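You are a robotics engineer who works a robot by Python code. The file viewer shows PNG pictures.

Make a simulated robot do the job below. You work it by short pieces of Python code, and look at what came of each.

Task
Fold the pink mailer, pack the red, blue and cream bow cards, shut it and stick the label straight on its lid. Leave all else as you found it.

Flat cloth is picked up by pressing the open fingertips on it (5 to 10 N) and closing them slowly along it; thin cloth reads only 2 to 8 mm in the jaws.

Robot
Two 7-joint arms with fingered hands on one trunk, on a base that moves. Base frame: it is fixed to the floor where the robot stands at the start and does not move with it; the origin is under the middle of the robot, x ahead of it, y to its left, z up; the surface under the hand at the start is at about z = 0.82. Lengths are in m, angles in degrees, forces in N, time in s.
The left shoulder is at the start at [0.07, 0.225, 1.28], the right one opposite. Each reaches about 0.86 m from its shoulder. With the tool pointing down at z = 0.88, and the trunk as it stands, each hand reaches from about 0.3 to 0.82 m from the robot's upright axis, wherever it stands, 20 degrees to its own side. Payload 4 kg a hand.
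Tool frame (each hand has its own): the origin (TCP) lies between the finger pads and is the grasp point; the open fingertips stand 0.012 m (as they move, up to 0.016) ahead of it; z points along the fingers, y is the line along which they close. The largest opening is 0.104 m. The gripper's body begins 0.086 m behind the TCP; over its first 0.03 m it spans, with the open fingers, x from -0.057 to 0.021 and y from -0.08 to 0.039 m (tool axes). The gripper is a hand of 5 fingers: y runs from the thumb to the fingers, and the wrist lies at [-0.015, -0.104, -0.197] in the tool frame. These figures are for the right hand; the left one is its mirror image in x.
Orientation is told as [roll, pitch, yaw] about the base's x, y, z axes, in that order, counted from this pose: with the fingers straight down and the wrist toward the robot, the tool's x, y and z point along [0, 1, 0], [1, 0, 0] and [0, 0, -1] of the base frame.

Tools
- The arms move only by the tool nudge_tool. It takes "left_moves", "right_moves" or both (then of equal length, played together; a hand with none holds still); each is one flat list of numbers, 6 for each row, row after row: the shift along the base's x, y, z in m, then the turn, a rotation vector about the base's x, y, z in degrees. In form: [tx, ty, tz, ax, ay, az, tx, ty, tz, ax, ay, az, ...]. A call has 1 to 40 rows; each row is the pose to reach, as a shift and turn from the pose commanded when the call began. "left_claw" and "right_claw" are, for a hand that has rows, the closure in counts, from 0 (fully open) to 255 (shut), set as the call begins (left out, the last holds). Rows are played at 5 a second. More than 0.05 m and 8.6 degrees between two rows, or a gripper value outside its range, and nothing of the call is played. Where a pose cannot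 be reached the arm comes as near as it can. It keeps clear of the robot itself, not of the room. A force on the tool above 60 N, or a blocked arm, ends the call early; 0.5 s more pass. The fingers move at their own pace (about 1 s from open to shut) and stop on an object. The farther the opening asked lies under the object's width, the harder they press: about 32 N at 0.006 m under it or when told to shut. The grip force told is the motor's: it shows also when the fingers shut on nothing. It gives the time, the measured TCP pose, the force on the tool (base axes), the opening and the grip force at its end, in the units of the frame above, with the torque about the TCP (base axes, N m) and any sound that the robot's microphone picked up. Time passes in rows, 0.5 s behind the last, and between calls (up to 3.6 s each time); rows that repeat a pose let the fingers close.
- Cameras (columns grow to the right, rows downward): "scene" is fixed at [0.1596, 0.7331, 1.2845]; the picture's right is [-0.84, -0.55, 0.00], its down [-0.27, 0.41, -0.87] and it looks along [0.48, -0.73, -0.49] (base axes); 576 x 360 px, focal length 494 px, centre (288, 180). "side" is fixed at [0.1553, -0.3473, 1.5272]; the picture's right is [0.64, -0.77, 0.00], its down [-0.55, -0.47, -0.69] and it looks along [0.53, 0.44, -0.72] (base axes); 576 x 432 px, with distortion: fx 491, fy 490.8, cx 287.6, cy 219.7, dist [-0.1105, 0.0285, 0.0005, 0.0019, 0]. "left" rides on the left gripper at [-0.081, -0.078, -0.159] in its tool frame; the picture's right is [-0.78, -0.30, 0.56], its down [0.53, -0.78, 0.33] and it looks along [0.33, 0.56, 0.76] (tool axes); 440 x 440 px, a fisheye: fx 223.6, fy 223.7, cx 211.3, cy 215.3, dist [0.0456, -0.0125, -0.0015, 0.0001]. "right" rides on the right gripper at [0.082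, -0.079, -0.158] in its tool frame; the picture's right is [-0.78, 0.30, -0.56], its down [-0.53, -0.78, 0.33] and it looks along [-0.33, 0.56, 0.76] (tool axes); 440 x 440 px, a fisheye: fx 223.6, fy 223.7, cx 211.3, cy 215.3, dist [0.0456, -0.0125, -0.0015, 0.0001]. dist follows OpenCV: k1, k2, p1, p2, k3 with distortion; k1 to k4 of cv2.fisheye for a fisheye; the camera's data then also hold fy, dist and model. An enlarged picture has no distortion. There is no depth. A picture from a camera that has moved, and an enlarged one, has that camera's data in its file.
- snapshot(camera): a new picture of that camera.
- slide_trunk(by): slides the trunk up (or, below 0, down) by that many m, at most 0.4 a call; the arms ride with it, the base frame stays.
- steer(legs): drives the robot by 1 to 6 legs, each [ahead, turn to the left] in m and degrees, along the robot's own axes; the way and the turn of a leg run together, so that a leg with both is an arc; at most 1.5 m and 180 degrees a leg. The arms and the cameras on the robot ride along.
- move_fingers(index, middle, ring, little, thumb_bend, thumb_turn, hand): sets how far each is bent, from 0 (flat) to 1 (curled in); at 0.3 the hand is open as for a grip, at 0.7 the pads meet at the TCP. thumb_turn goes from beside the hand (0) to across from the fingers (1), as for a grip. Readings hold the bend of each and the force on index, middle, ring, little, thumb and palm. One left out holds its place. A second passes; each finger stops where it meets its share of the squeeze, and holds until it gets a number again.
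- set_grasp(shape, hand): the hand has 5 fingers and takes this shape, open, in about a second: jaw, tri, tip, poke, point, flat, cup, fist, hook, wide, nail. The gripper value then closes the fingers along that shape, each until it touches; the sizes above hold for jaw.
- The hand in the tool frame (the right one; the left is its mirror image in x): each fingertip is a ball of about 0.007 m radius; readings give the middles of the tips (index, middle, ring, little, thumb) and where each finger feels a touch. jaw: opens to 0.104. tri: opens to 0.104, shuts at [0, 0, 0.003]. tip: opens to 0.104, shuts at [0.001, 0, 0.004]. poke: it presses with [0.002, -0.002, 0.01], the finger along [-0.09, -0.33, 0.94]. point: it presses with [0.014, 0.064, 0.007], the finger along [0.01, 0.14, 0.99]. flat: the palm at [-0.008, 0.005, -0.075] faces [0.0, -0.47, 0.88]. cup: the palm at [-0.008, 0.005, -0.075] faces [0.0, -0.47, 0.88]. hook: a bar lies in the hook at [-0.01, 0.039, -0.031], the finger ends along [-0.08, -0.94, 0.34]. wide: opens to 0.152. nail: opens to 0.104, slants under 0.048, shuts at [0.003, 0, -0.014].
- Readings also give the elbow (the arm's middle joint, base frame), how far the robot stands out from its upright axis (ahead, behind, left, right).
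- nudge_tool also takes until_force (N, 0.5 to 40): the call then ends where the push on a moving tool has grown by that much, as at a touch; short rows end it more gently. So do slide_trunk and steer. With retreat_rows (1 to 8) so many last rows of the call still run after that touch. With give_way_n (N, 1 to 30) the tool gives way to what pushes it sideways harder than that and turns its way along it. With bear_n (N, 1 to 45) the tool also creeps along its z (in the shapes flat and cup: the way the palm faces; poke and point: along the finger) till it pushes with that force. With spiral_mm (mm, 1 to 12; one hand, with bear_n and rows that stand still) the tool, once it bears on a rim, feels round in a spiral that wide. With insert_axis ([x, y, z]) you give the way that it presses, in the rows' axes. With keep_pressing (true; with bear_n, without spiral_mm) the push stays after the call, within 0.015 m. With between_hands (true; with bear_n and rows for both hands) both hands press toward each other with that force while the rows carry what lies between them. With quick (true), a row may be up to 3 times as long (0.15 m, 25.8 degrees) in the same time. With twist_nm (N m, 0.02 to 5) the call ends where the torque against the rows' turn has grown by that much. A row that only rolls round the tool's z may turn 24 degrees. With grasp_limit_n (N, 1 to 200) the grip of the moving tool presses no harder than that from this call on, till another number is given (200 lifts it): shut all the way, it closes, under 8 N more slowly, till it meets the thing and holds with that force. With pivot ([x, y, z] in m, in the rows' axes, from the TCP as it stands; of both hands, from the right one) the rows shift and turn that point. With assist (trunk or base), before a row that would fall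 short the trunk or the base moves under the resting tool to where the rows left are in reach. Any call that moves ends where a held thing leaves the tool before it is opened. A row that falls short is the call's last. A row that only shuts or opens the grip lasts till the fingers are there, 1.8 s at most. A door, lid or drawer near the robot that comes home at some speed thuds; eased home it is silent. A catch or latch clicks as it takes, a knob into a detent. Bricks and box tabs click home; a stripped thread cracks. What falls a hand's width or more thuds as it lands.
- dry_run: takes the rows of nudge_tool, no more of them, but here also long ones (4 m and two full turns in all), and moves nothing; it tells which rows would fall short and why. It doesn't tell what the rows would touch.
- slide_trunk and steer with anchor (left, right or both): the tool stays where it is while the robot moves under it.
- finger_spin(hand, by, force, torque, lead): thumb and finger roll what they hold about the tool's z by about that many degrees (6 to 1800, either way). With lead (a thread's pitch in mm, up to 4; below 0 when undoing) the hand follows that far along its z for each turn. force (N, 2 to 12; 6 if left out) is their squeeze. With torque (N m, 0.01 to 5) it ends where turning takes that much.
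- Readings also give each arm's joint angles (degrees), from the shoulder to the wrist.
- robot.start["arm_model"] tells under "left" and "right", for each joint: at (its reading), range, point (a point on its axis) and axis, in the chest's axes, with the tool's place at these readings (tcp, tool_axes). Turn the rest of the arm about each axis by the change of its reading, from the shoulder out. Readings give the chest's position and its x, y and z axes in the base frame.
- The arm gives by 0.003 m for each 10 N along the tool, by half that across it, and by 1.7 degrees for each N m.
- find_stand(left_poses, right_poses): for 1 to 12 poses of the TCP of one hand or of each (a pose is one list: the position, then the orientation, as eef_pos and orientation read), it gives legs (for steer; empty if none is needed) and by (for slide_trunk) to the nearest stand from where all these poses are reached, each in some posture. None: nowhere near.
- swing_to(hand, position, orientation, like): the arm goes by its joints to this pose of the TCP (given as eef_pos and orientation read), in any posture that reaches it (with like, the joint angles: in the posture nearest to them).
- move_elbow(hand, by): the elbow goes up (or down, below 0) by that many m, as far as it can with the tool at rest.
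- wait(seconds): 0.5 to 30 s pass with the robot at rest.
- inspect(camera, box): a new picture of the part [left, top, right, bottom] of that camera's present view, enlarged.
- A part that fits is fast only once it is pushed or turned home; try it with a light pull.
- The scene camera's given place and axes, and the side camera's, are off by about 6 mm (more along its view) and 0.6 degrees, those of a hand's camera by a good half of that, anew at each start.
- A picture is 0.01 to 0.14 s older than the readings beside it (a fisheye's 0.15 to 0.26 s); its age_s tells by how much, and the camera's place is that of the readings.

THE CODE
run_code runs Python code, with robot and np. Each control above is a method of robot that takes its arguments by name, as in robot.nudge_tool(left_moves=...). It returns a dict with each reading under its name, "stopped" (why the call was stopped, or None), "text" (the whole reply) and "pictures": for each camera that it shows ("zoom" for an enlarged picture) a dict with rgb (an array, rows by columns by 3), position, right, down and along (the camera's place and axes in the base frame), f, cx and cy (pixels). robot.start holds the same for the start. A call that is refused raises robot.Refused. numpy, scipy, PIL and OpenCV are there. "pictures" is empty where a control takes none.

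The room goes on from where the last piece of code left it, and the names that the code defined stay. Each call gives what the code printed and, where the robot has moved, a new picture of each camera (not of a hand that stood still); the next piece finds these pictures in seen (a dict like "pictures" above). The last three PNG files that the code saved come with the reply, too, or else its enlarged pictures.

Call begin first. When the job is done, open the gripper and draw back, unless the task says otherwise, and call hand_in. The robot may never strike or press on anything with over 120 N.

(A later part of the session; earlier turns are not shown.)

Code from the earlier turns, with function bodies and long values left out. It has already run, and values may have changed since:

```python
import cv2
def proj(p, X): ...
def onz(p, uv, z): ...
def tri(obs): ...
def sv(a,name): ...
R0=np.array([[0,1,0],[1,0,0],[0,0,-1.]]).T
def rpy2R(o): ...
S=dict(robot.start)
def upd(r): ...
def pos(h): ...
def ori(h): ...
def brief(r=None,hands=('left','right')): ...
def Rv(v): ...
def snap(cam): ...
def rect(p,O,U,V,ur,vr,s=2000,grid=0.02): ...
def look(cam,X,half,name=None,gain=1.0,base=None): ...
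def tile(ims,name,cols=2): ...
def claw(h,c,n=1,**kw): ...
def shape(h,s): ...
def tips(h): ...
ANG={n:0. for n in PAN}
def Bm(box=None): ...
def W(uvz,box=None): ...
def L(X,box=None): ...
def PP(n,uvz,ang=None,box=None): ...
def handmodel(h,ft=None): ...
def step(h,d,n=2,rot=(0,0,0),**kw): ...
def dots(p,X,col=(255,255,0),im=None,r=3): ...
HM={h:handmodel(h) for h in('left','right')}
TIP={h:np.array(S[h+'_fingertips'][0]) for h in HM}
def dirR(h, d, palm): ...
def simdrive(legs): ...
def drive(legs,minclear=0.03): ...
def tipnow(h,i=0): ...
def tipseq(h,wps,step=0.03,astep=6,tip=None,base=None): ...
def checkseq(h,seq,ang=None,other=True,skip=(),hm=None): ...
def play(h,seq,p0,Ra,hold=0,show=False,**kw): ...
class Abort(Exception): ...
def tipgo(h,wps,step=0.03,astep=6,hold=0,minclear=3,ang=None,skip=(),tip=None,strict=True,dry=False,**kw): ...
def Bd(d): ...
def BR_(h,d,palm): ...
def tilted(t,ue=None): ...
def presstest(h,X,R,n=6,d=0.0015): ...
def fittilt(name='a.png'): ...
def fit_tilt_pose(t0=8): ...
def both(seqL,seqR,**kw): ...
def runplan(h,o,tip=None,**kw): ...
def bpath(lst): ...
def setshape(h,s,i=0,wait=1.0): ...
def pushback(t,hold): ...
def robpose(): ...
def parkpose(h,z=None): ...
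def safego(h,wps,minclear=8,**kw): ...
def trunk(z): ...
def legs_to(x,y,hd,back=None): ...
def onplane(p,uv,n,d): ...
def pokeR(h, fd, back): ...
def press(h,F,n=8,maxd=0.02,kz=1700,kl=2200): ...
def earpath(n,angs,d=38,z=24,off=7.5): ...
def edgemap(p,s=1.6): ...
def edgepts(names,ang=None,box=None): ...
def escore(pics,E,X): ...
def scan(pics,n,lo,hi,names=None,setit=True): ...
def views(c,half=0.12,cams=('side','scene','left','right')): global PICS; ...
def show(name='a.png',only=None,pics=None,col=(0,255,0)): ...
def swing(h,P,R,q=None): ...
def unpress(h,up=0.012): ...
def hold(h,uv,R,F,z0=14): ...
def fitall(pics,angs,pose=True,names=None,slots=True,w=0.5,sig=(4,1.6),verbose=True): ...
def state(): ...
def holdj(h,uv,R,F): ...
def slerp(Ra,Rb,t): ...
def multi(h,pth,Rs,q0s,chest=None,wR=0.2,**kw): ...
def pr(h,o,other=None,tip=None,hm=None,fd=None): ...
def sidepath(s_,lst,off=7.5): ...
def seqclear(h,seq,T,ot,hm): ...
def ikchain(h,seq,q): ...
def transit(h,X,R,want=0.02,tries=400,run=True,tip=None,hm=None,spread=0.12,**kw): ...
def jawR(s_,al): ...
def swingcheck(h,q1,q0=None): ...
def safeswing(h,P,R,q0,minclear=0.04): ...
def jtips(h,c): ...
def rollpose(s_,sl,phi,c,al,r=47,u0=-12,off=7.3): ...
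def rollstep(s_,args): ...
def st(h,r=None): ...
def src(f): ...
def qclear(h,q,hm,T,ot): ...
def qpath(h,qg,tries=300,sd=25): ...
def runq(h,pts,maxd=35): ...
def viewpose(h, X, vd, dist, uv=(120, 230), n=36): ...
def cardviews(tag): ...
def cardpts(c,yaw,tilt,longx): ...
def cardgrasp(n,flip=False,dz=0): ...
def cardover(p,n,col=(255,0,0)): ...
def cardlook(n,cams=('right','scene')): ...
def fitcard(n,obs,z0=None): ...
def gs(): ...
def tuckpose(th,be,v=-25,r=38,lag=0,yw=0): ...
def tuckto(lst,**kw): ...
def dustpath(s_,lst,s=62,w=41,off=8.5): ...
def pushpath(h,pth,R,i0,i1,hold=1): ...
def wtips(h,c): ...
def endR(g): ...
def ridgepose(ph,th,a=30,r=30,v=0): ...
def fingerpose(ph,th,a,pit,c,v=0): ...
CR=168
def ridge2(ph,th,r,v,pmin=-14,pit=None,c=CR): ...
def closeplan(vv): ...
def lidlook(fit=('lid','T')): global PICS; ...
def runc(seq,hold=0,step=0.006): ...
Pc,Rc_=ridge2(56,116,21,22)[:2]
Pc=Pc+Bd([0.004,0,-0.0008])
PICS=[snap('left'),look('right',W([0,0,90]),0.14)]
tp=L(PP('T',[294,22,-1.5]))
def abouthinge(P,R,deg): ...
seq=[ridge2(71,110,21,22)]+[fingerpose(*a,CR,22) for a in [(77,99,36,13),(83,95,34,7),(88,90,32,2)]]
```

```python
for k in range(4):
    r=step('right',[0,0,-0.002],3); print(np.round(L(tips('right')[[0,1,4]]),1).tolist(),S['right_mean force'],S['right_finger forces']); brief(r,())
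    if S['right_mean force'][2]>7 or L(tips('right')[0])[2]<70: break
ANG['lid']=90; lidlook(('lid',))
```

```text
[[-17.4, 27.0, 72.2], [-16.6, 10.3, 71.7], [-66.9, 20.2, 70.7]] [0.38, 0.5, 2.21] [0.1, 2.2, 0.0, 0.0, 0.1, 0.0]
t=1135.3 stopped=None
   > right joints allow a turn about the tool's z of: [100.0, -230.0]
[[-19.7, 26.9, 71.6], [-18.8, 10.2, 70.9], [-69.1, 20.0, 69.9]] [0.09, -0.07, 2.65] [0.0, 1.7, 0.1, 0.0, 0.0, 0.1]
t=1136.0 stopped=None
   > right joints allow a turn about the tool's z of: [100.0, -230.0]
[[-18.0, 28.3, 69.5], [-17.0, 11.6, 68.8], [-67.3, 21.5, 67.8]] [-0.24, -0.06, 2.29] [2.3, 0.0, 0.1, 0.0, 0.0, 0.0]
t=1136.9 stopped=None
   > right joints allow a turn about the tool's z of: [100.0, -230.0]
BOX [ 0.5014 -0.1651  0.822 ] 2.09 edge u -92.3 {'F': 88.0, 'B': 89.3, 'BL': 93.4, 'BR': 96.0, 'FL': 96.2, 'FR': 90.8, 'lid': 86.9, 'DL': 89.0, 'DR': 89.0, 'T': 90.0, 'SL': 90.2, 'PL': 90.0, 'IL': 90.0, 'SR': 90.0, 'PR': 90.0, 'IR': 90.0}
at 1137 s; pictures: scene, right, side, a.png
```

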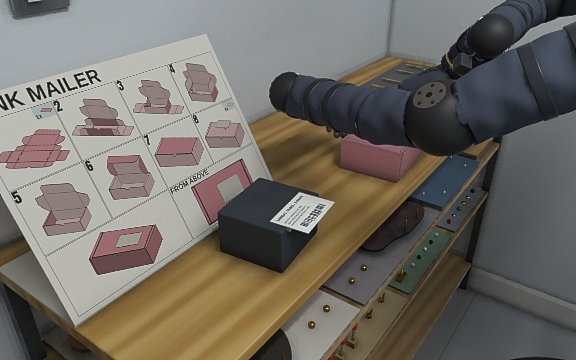

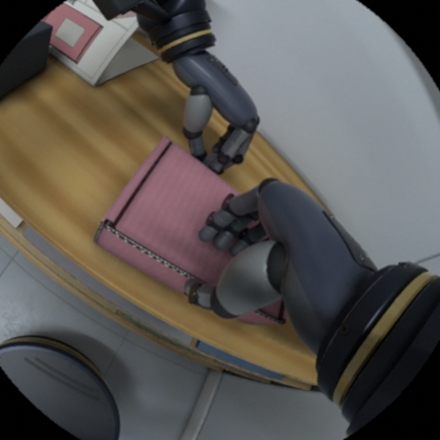

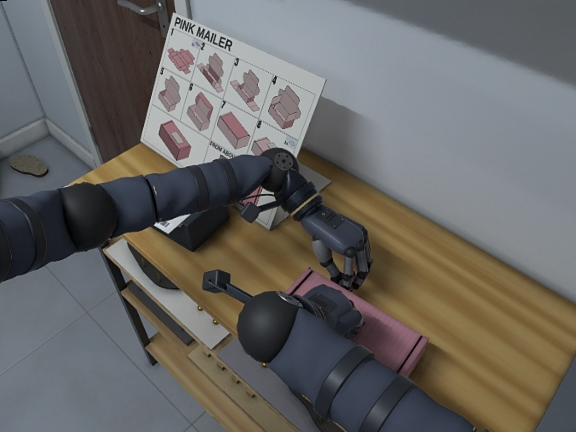

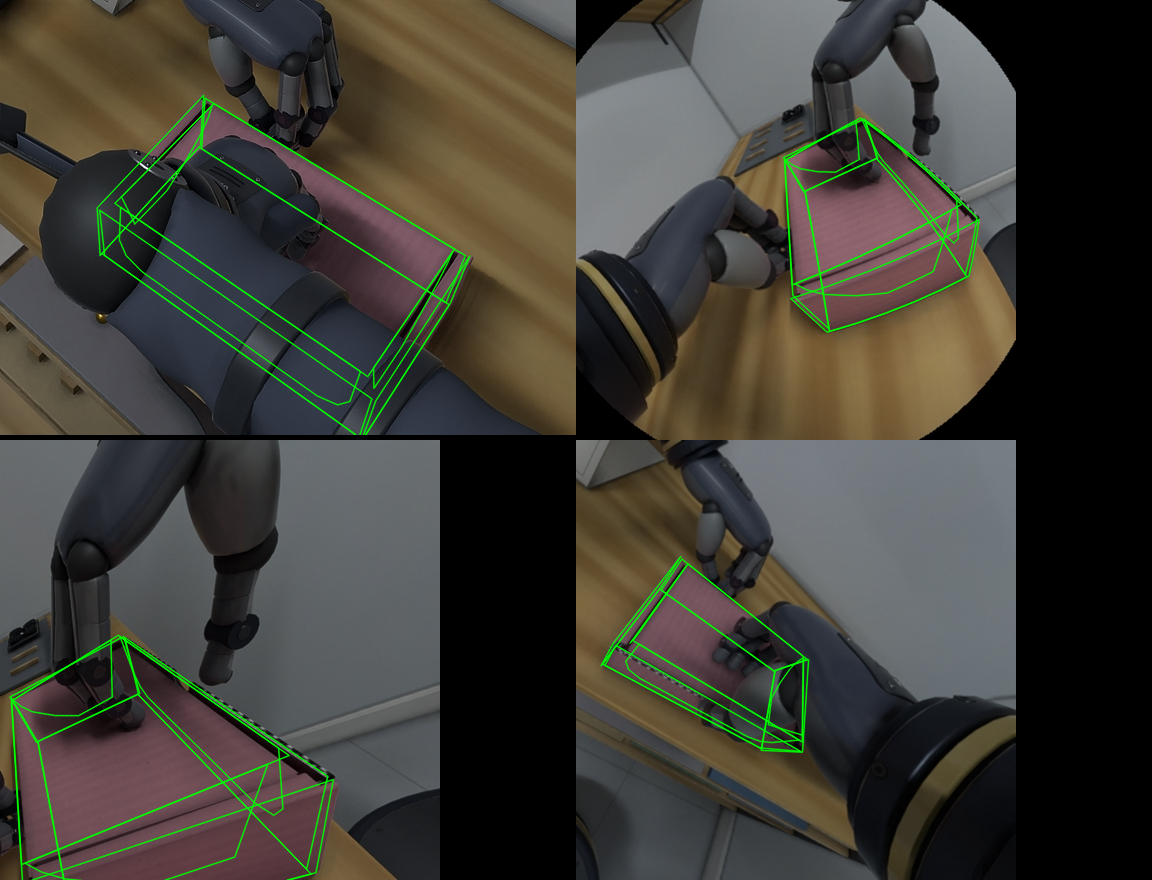

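```python
h='right'; tp=np.array(S['right_fingertips'][1]); X=tips(h)[1]
tipgo(h,[(X-[0,0,0.001],Bm()@Rv([0,6,0])@R0)],0.006,3,minclear=None,tip=tp,strict=False)
for k in range(4):
    r=step('right',[0,0,-0.0015],3); print(np.round(L(tips('right')[[0,1,4]]),1).tolist(),S['right_mean force'],S['right_finger forces']); brief(r,())
    if S['right_mean force'][2]>4.5 or L(tips('right')[0])[2]<66: break
r=upd(robot.wait(seconds=25)); print(S['right_mean force'])
PICS=[look('side',W([0,0,60]),0.14),snap('left'),look('left',W([-40,90,60]),0.05),look('right',W([0,0,60]),0.14)]; tile(PICS,'a.png')
```

```text
right tip [-21.5  25.7  69.5] F [0.5, -0.5, 0.7] ff [0.4, 0.4, 0.0, 0.0, 0.0, 0.0] q [ 69  17 -89 104  39 -86  83]
[[-21.6, 26.5, 69.3], [-19.0, 9.3, 69.3], [-69.3, 20.5, 74.5]] [0.26, -0.49, 4.09] [4.1, 0.1, 0.1, 0.0, 0.0, 0.0]
t=1138.7 stopped=None
   > right joints allow a turn about the tool's z of: [110.0, -220.0]
[[-21.8, 25.8, 68.3], [-19.5, 9.0, 68.8], [-69.8, 20.1, 74.0]] [-0.18, -0.62, 5.71] [4.2, 1.6, 0.0, 0.1, 0.1, 0.1]
t=1139.8 stopped=None
   > right joints allow a turn about the tool's z of: [110.0, -220.0]
[-1.1, -0.34, 6.74]
at 1165 s; pictures: scene, right, side, a.png
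```

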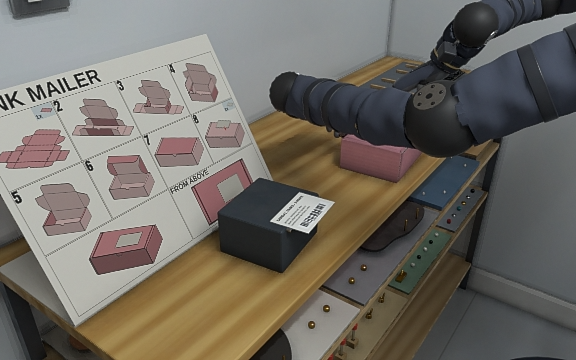

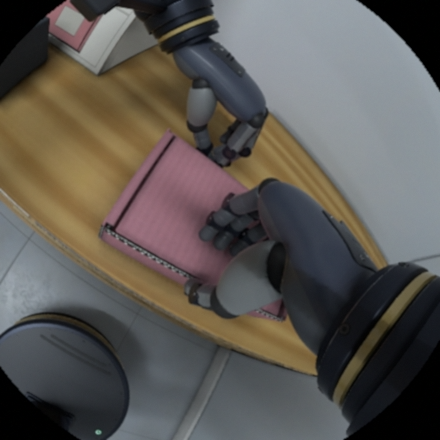

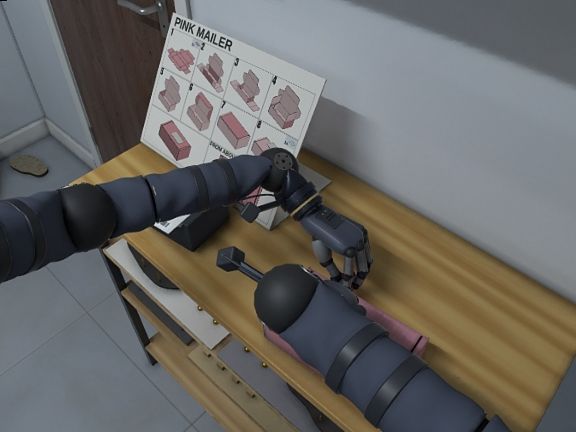

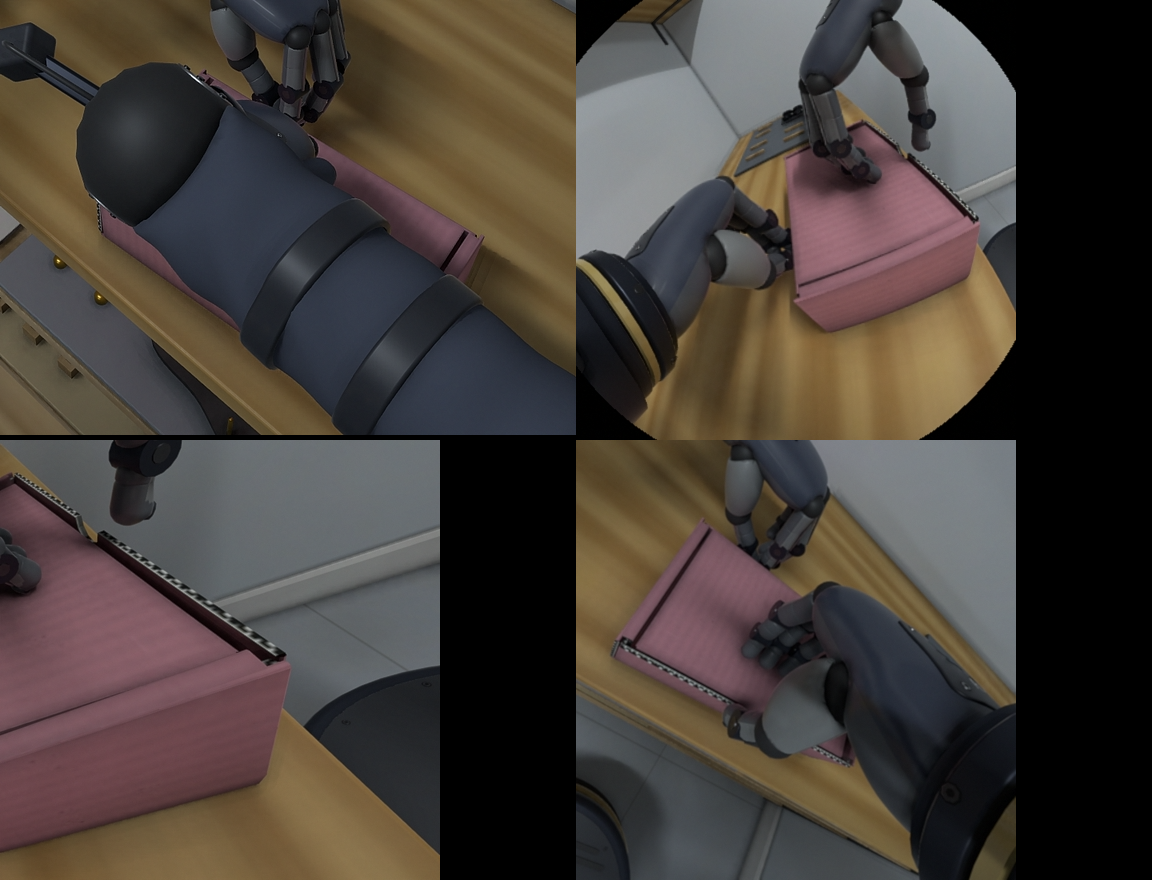

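```python
for k in range(5):
    r=step('right',[0,0,0.003],2); print(np.round(L(tips('right')[0]),1).tolist(),S['right_mean force'],S['right_finger forces'])
tipgo('right',[(pos('right')+[0,0,0.03],ori('right')),(W([-70,-130,150]),Bm()@R0)],0.02,5,minclear=None)
upd(robot.wait(seconds=5))
PICS=[look('side',W([0,0,50]),0.13),snap('left'),look('left',W([-40,90,60]),0.05),look('right',W([0,0,50]),0.13)]; tile(PICS,'a.png')
```

```text
[-20.7, 26.6, 70.0] [-1.1, -0.34, 6.74] [3.4, 0.1, 0.0, 0.0, 0.0, 0.0]
[-18.4, 25.6, 70.5] [-1.1, -0.34, 6.74] [0.0, 0.1, 0.0, 0.0, 0.0, 0.0]
[-19.2, 23.8, 74.0] [-1.1, -0.34, 6.74] [0.0, 0.0, 0.0, 0.0, 0.0, 0.1]
[-19.8, 26.4, 78.0] [-1.1, -0.34, 6.74] [0.1, 0.0, 0.0, 0.1, 0.1, 0.0]
[-20.0, 25.7, 77.9] [-1.1, -0.34, 6.74] [0.0, 0.0, 0.0, 0.0, 0.1, 0.0]
right tip [ -46.5 -124.9  147.8] F [0.8, -0.1, 0.5] ff [0.1, 0.1, 0.0, 0.0, 0.0, 0.0] q [ 73  47 -83 128  42 -84  77]
at 1175 s; pictures: scene, right, side, a.png
```

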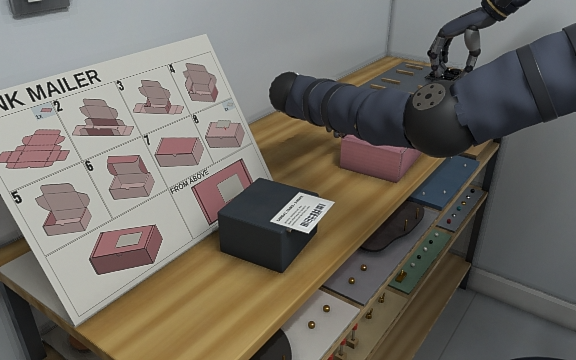

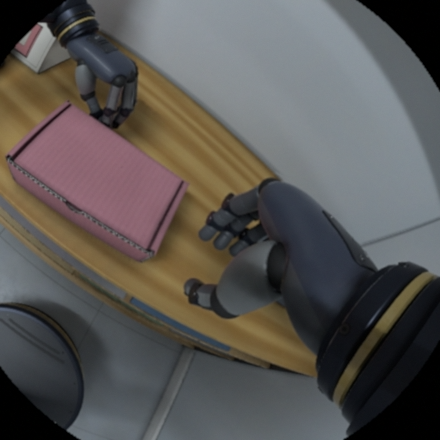

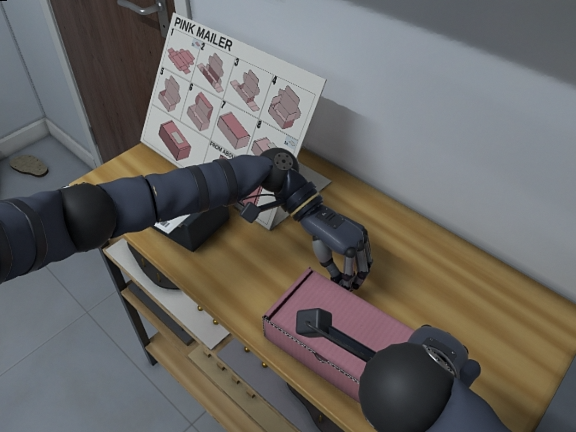

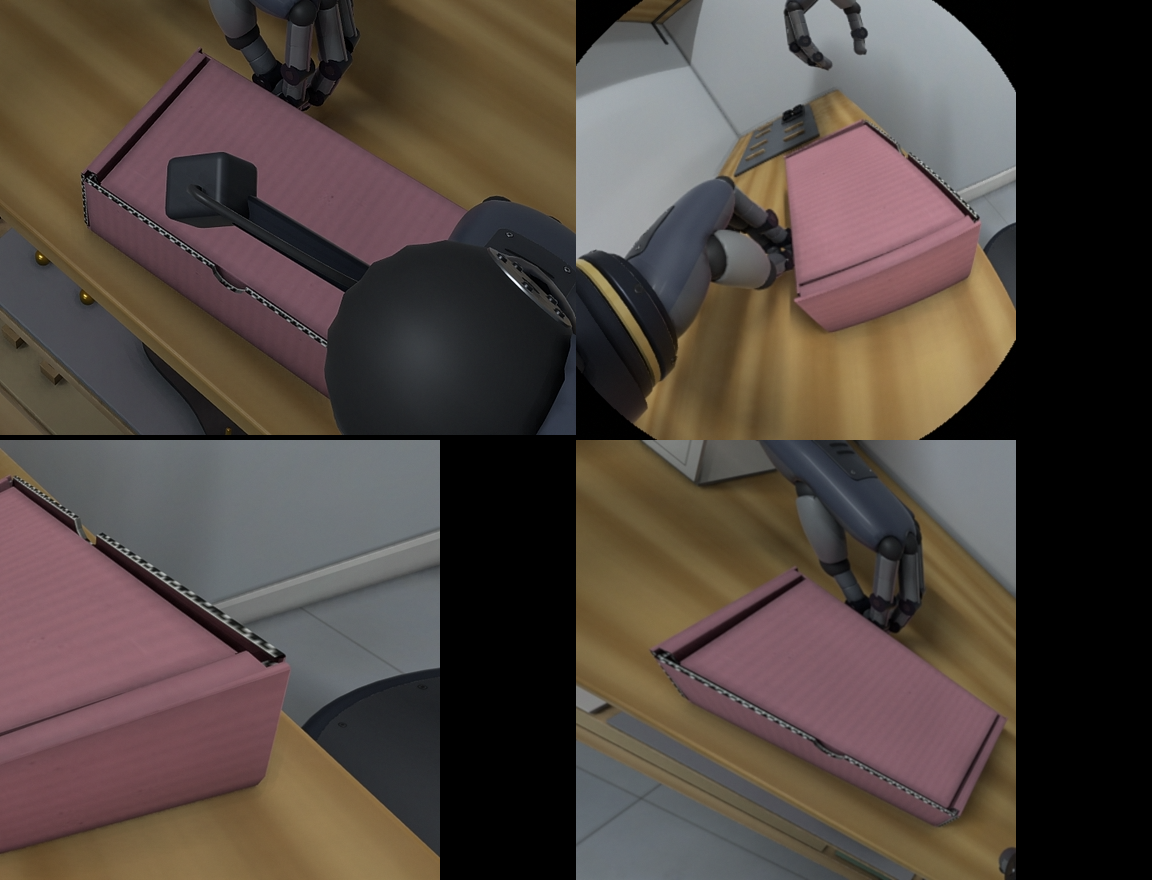

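```python
h='left'
tipgo(h,[(tipnow(h)+Bd([0.012,0,0.01]),ori(h)),(W([80,60,120]),ori(h))],0.015,minclear=None)
TIP[h]=np.zeros(3)
transit(h,np.array([0.50,0.10,1.06]),rpy2R([0,-15,-20]))
ANG.update(lid=92.5,T=88,DL=89,DR=89,F=89)
views([0,0,40],0.14,('side','scene','left','right')); fitall(PICS,[],names=['base','F','B','SL','SR','PL','PR']); show('b.png',only=['base','F','B','lid','SL','SR'])
LB=np.array([0.475,0.235,0.90])
L1=[look('side',LB,0.07),look('scene',LB,0.055),look('left',LB,0.08)]; tile(L1,'a.png')
```

```text
left tip [ 80.1  61.5 119.6] F [-0.8, -0.7, -0.7] ff [0.1, 0.0, 0.0, 0.1, 0.0, 0.0] q [ 60  25 -52  55 112 -74 -65]
left tip [  6.8 258.2 235.7] F [0.1, 0.2, -0.2] ff [0.0, 0.0, 0.0, 0.0, 0.0, 0.0] q [ 52  77 -49 126  57 -52  36]
BOX [ 0.502  -0.1655  0.822 ] 2.1 edge u -92.9 {'F': 89.0, 'B': 89.3, 'BL': 93.4, 'BR': 96.0, 'FL': 96.2, 'FR': 90.8, 'lid': 92.5, 'DL': 89.0, 'DR': 89.0, 'T': 88.0, 'SL': 90.2, 'PL': 90.0, 'IL': 90.0, 'SR': 90.0, 'PR': 90.0, 'IR': 90.0}
at 1179 s; pictures: scene, left, side, b.png, a.png
```

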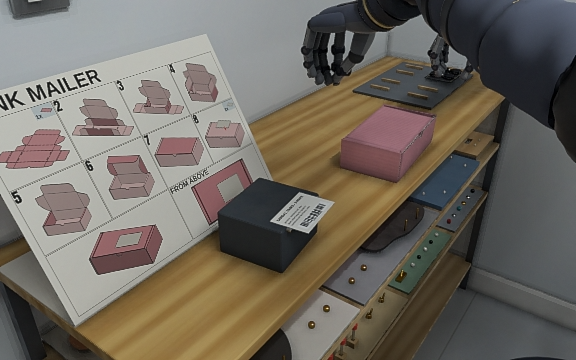

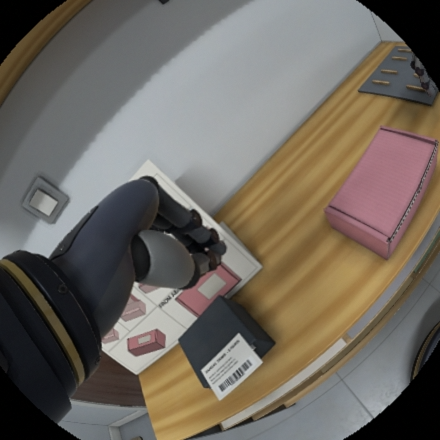

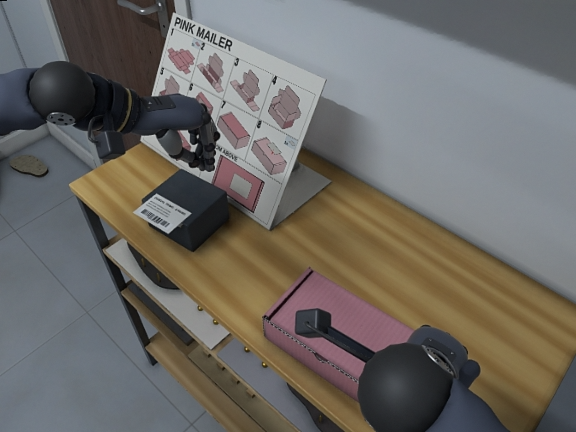

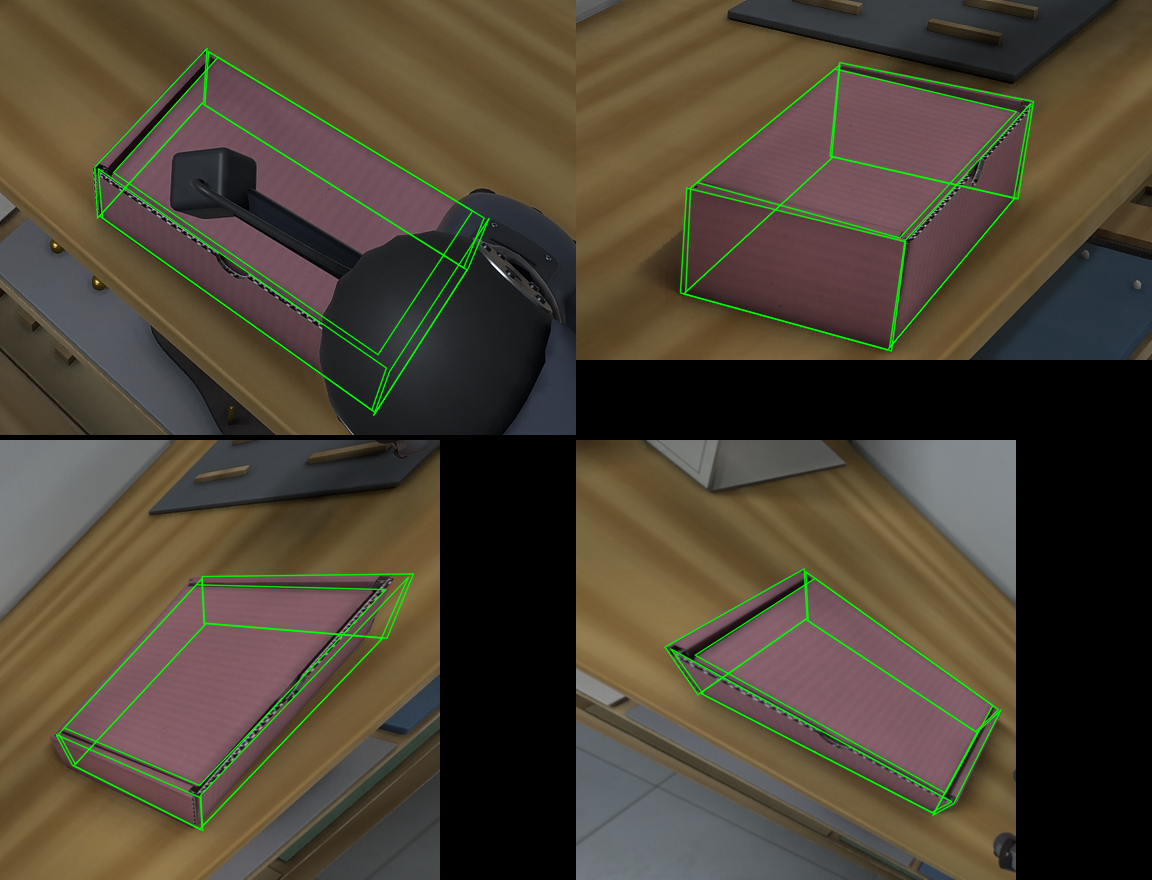

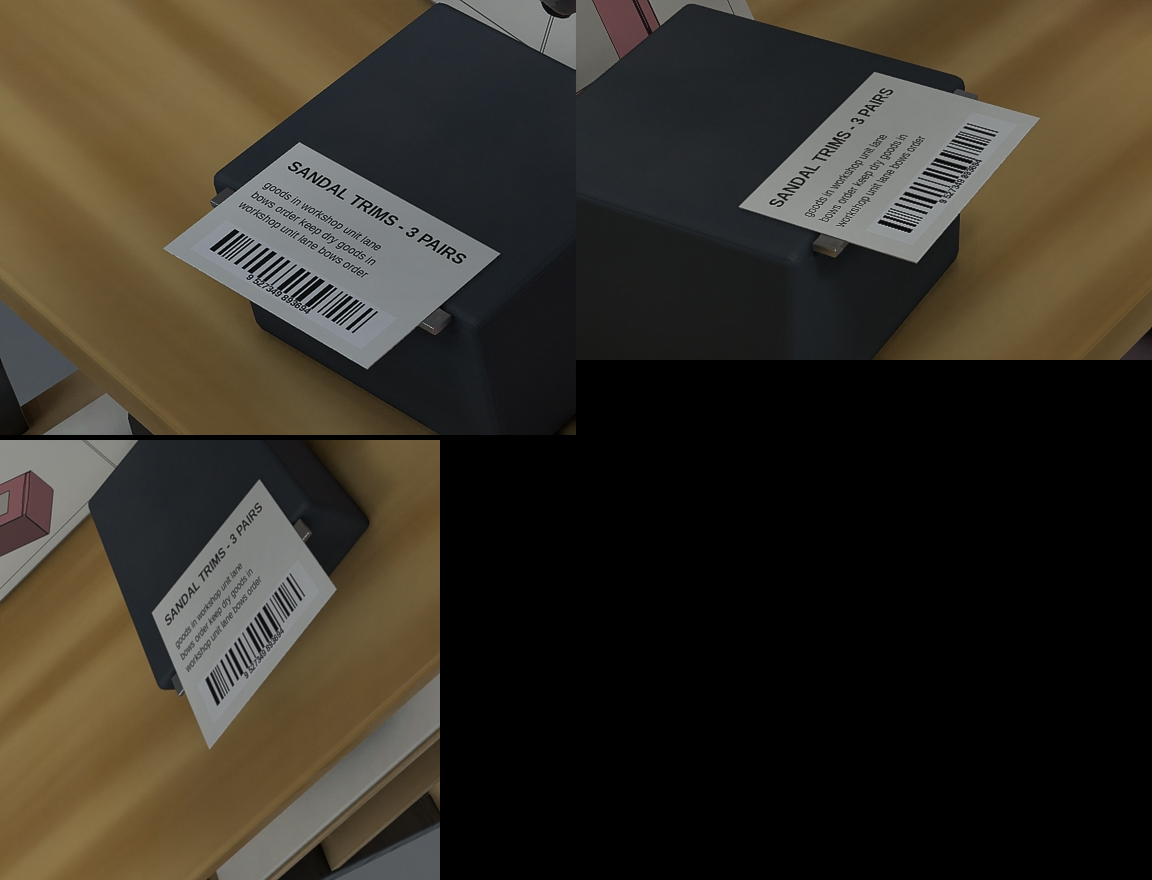

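```python
LO={'++':[(299,142),(163,206),(152,173)],'+-':[(500,253),(298,72),(260,39)],'--':[(368,369),(464,118),(336,149)],'-+':[(163,249),(341,263),(209,309)]}
LC={}
for k,o in LO.items():
    X,res=tri(list(zip(L1[:2],o[:2]))); X3,res3=tri(list(zip(L1,o))); LC[k]=X; print(k,X,res*1000,X3,res3*1000)
print([round(np.linalg.norm(LC[a]-LC[b])*1000,1) for a,b in (('++','+-'),('+-','--'),('--','-+'),('-+','++'))])
zl=np.mean([v[2] for v in LC.values()])
print('lip',onz(L1[0],[(438,329),(447,316),(211,203)],zl-0.002),onz(L1[1],[(236,245),(257,250),(401,96)],zl-0.002))
bd=look('side',[0.645,0.16,0.87],0.075); bd2=look('scene',[0.70,0.20,0.96],0.10); tile([bd,bd2],'a.png')
```

```text
++ [0.5012 0.2643 0.8971] [0.1142 0.1142] [0.4991 0.2666 0.8983] [3.2694 0.9332 3.5981]
+- [0.5093 0.1754 0.897 ] [0.037 0.037] [0.5082 0.1775 0.8976] [2.4287 0.75   2.653 ]
-- [0.4498 0.1696 0.8967] [0.0359 0.0359] [0.4488 0.1715 0.8973] [2.2457 0.6047 2.415 ]
-+ [0.4414 0.259  0.8967] [0.0125 0.0125] [0.4397 0.2607 0.8978] [2.6412 0.8295 3.002 ]
[np.float64(89.3), np.float64(59.8), np.float64(89.8), np.float64(60.0)]
lip [[0.4756 0.1673 0.8949]
 [0.4811 0.1693 0.8949]
 [0.4653 0.2658 0.8949]] [[0.4734 0.2663 0.8949]
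 [0.4668 0.2649 0.8949]
 [0.4748 0.1666 0.8949]]
at 1179 s; pictures: a.png
```

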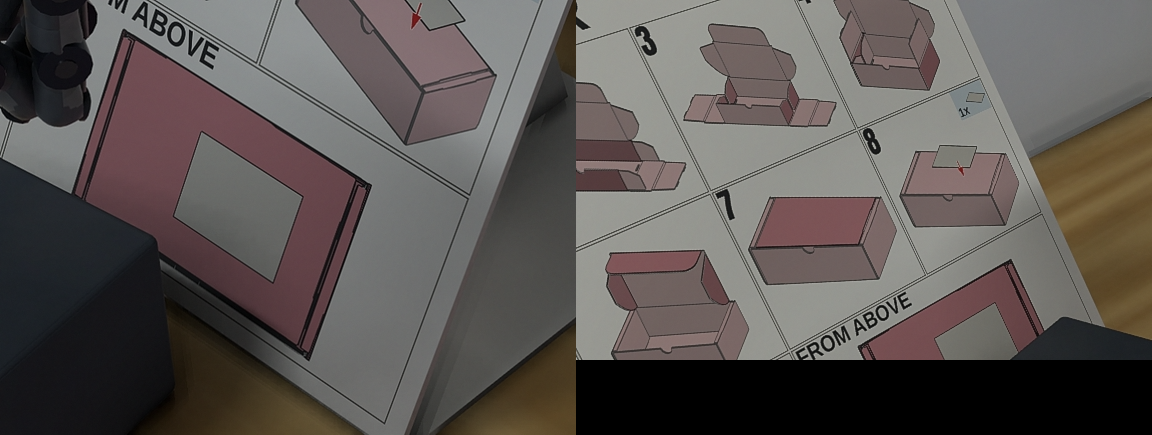

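```python
src_=np.float32([(201,131),(303,196),(274,282),(174,216)]); dst=np.float32([(-45,30),(45,30),(45,-30),(-45,-30)])
Hm=cv2.getPerspectiveTransform(src_,dst)
print(cv2.perspectiveTransform(np.float32([[(124,29),(371,186),(309,359),(161,260),(74,193)]]),Hm))
# independent: rectify on the board's plane
n_=np.array([-0.88,0,0.47]); O_=np.array([0.612,0.1,0.82]); U_=np.array([0.47,0,0.88]); V_=np.array([0,1.,0])
o=rect(bd,O_,U_,V_,(0.0,0.13),(-0.03,0.15),4000); sv(o,'a.png')
```

```text
[[[-128.1867   61.0658]
  [  90.0682   59.6586]
  [  88.7402  -61.071 ]
  [ -44.2523  -61.3122]
  [-128.7439  -56.0973]]]
at 1179 s; pictures: a.png
```

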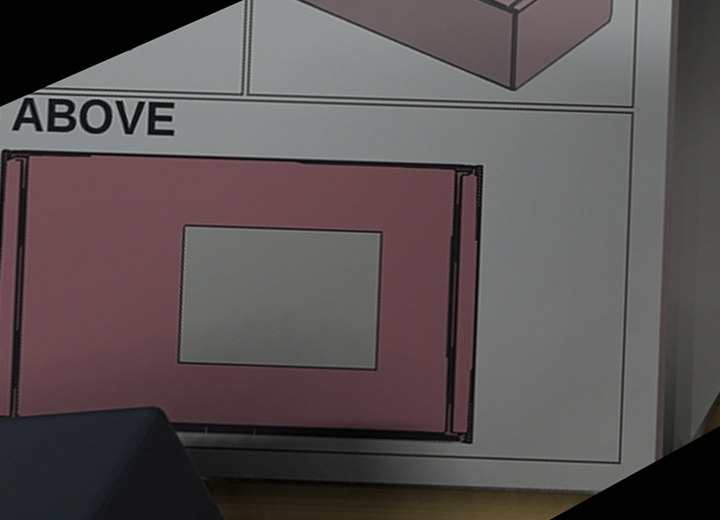

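```python
h='left'; SH={}
for s_ in ('tri','tip'):
    shape(h,s_); upd(robot.wait(seconds=1.5))
    for c in (0,20,36):
        claw(h,c,4); SH[s_,c]=np.array(S[h+'_fingertips']); print(s_,c,S[h+'_opening'],np.round(SH[s_,c]*1000,1).tolist())
    SH[s_,'im']=[look('side',pos(h)+[0,0,0.03],0.09),look('scene',pos(h)+[0,0,0.03],0.08)]
tile(SH['tri','im']+SH['tip','im'],'a.png')
```

```text
tri 0 0.0982 [[-8.5, 58.9, 2.9], [9.2, 59.1, 4.0], [24.6, -7.4, -56.1], [37.2, -8.1, -61.9], [-0.3, -58.6, 0.5]]
tri 20 0.0958 [[-8.8, 54.0, 4.1], [8.9, 55.2, 3.9], [24.6, -7.4, -56.1], [37.2, -8.1, -61.9], [-0.2, -56.1, 3.3]]
tri 36 0.0903 [[-8.4, 49.3, 6.0], [9.3, 49.1, 4.6], [25.0, -7.7, -55.9], [37.2, -8.1, -61.9], [0.5, -47.9, 4.4]]
tip 0 0.104 [[-0.6, 59.5, 2.4], [9.9, -3.9, -47.3], [25.0, -7.7, -55.9], [36.5, -8.5, -62.7], [0.4, -59.3, 2.6]]
tip 20 0.0945 [[-1.0, 50.5, 5.3], [9.9, -3.9, -47.3], [25.6, -7.8, -54.8], [37.1, -7.7, -60.9], [-0.2, -56.1, 2.8]]
tip 36 0.0865 [[0.5, 51.5, 3.7], [9.9, -3.9, -47.3], [25.4, -7.7, -56.0], [36.4, -8.2, -62.4], [-0.2, -53.0, 3.2]]
at 1191 s; pictures: scene, left, side, a.png
```

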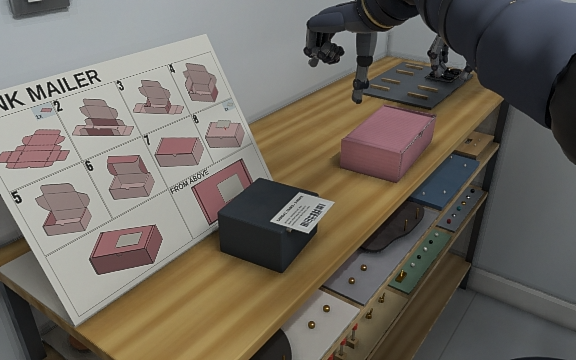

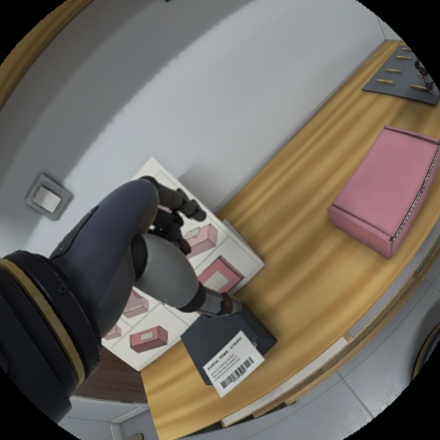

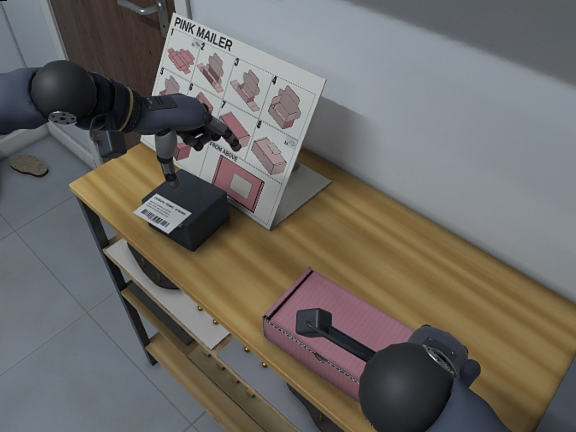

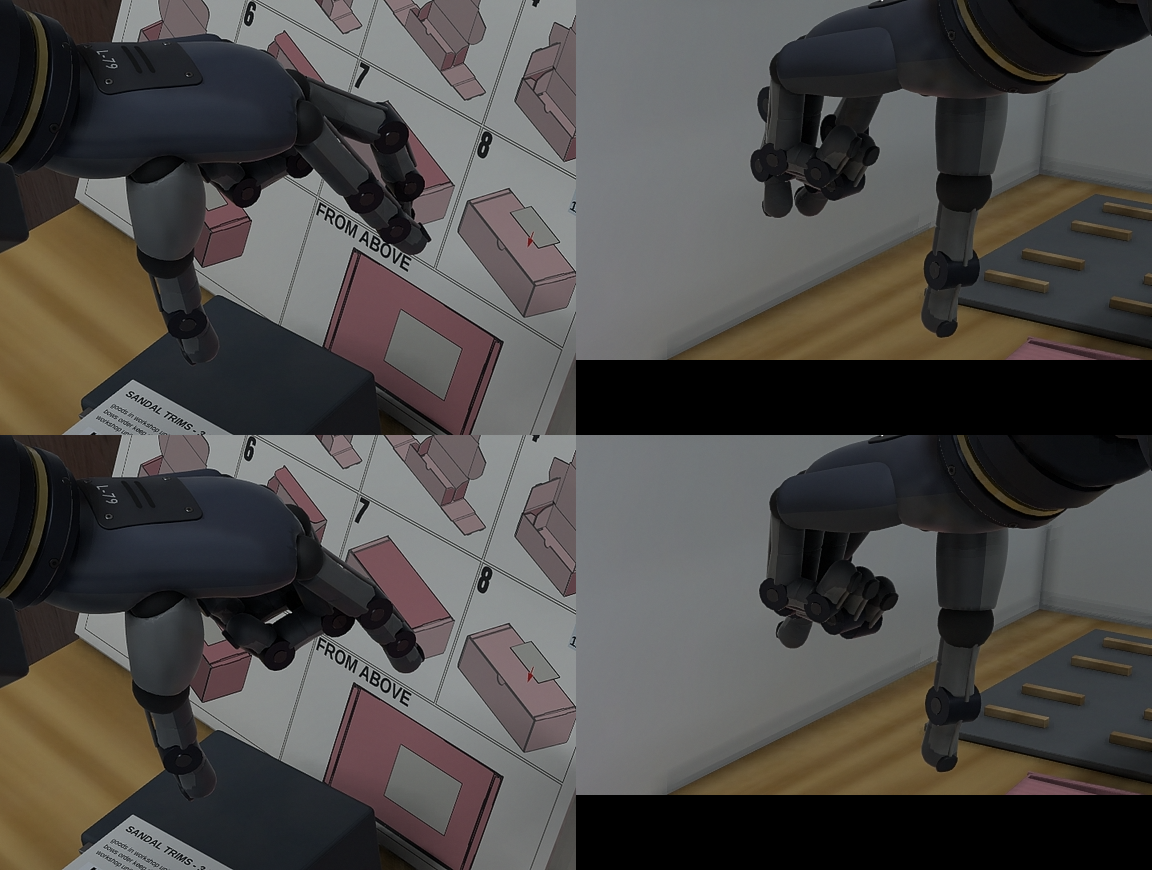

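```python
transit('right',np.array([0.47,-0.46,1.02]),rpy2R([0,-10,0]))
h='left'; claw(h,0,4); HM[h]=handmodel(h); TIP[h]=np.zeros(3)
LCc=np.mean(list(LC.values()),0); e_=(LC['++']-LC['+-'])+(LC['-+']-LC['--']); LY=np.degrees(np.arctan2(-e_[0],e_[1])); print(LCc,LY)
def labpts(c,R): return np.array([c+R@[a*0.03,b*0.045,0] for a,b in ((1,1),(1,-1),(-1,-1),(-1,1))])
def labover(p,c,R,h='left',gain=1.3):
    im=np.clip(np.asarray(p['rgb'])*gain,0,255).astype(np.uint8).copy(); Q=labpts(c,R); Q=np.concatenate([np.linspace(Q[i],Q[(i+1)%4],8) for i in range(4)])
    cv2.polylines(im,[np.round(proj(p,Q)*16).astype(np.int32)],False,(255,0,0),1,cv2.LINE_AA,4); return dots(p,tips(h)[[0,4]],im=im)
RLb=Rv([0,0,LY]); Rg=RLb@rpy2R([0,0,-90]); Pg=LCc+RLb@[-0.0175,0,-0.001]
transit(h,Pg+[0,0,0.04],Rg,want=0.015)
tipgo(h,[(Pg+[0,0,0.022],Rg)],0.008,minclear=None)
ps=[look('side',LCc,0.07),look('scene',LCc,0.055),look('left',LCc,0.08)]; tile([labover(p,LCc,RLb) for p in ps],'a.png'); print((tips(h)[[0,4]]-LCc)@RLb*1000)
```

```text
right tip [ -16.1 -290.4  200.4] F [-0.7, -0.7, 0.1] ff [0.1, 0.1, 0.1, 0.0, 0.0, 0.0] q [ 73  75 -78 127  44 -61  60]
[0.4754 0.2171 0.8969] 5.269108609449567
left tip [-24.7 327.5 109.8] F [0.5, 0.2, -1.0] ff [0.0, 0.1, 0.1, 0.0, 0.0, 0.0] q [ 47  72 -52  86 114 -75 -78]
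left tip [-28.7 324.9  94.1] F [-0.9, -0.1, 0.0] ff [0.0, 0.0, 0.1, 0.1, 0.0, 0.0] q [ 46  71 -53  85 114 -74 -79]
[[-19.3173 -57.3358  19.232 ]
 [-19.1745  57.8643  20.0327]]
at 1203 s; pictures: scene, right, left, side, a.png
```

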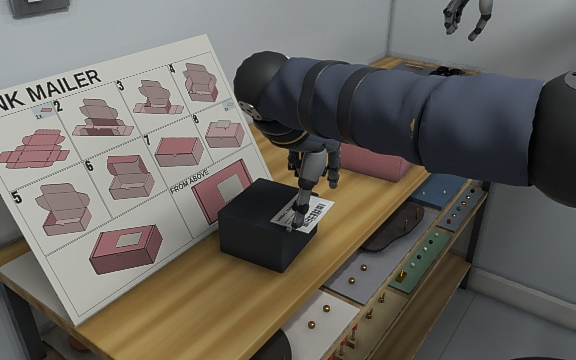

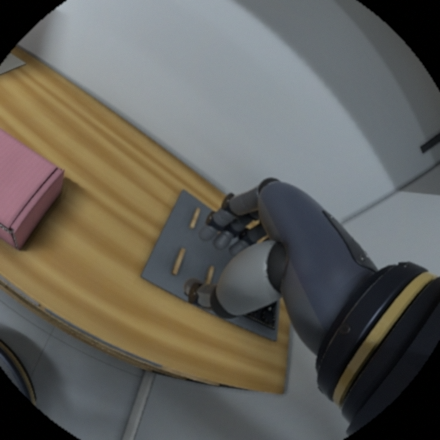

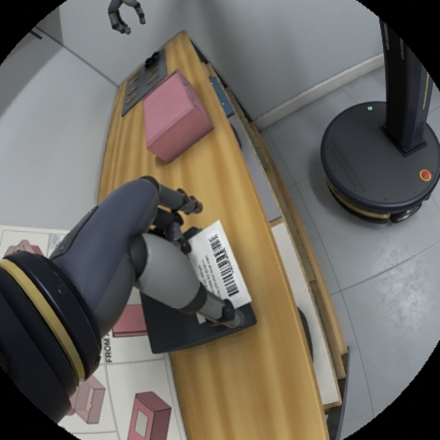

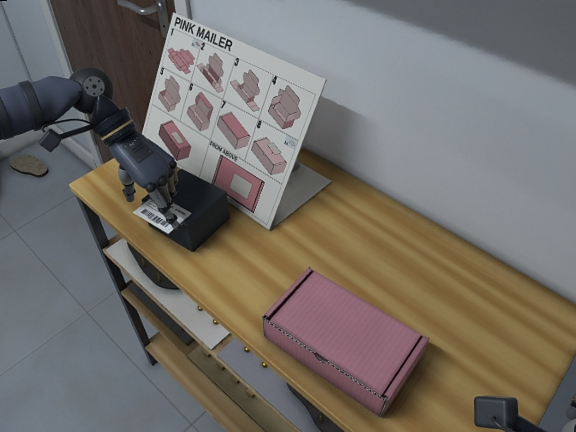

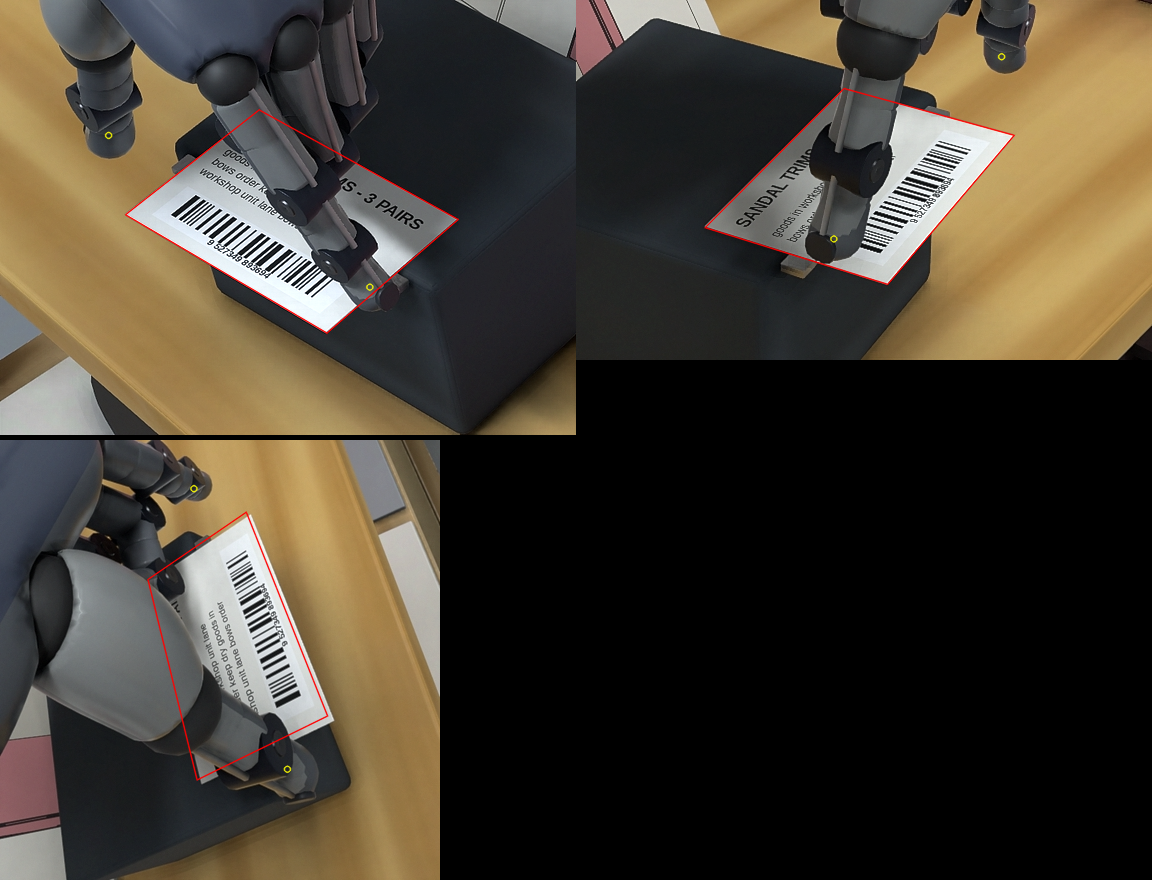

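```python
Pg=LCc+RLb@[-0.0165,0.0003,-0.0015]
tipgo(h,[(Pg,Rg)],0.005,minclear=None,until_force=2.5); print(((tips(h)[[0,4]]-LCc)@RLb*1000).round(1).tolist())
for c in (22,32,40):
    r=claw(h,c,4,grasp_limit_n=4); print(c,S[h+'_opening'],S[h+'_finger forces'],S[h+'_mean force'],((tips(h)[[0,4]]-LCc)@RLb*1000).round(1).tolist(),S[h+'_touch'] if 'left_touch' in r['text'] else None); brief(r,())
    if min(S[h+'_finger forces'][0],S[h+'_finger forces'][4])>2: break
ps=[look('side',LCc,0.07),look('scene',LCc,0.055),look('left',LCc,0.08)]; tile([labover(p,LCc,RLb) for p in ps],'a.png')
```

```text
left tip [-26.6 325.3  70. ] F [-0.2, 0.1, -0.4] ff [0.1, 0.0, 0.1, 0.0, 0.1, 0.1] q [ 46  70 -56  83 114 -72 -81]
[[-17.2, -57.1, -4.9], [-17.9, 58.1, -4.1]]
22 0.0931 [0.1, 0.1, 0.1, 0.0, 0.0, 0.1] [-0.13, -0.11, -0.11] [[-17.3, -55.4, -6.0], [-17.7, 55.3, -4.7]] None
t=1207.2 stopped=None
   > left joints allow a turn about the tool's z of: [110.0, -220.0]
32 0.0901 [0.0, 0.1, 0.1, 0.0, 0.8, 0.0] [0.16, 0.5, -0.13] [[-16.6, -52.8, -5.8], [-17.6, 54.0, -6.1]] [None, None, None, None, [-0.0001, -0.0468, -0.0007]]
t=1208.4 stopped=None
   > left joints allow a turn about the tool's z of: [110.0, -220.0]
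40 0.0879 [0.1, 0.1, 0.1, 0.1, 1.9, 0.1] [-0.07, 1.12, -0.32] [[-18.1, -50.5, -4.8], [-17.7, 54.7, -4.4]] [None, None, None, None, [0.0001, -0.0459, -0.0001]]
t=1209.4 stopped=None
   > left joints allow a turn about the tool's z of: [110.0, -220.0]
at 1209 s; pictures: scene, left, side, a.png
```

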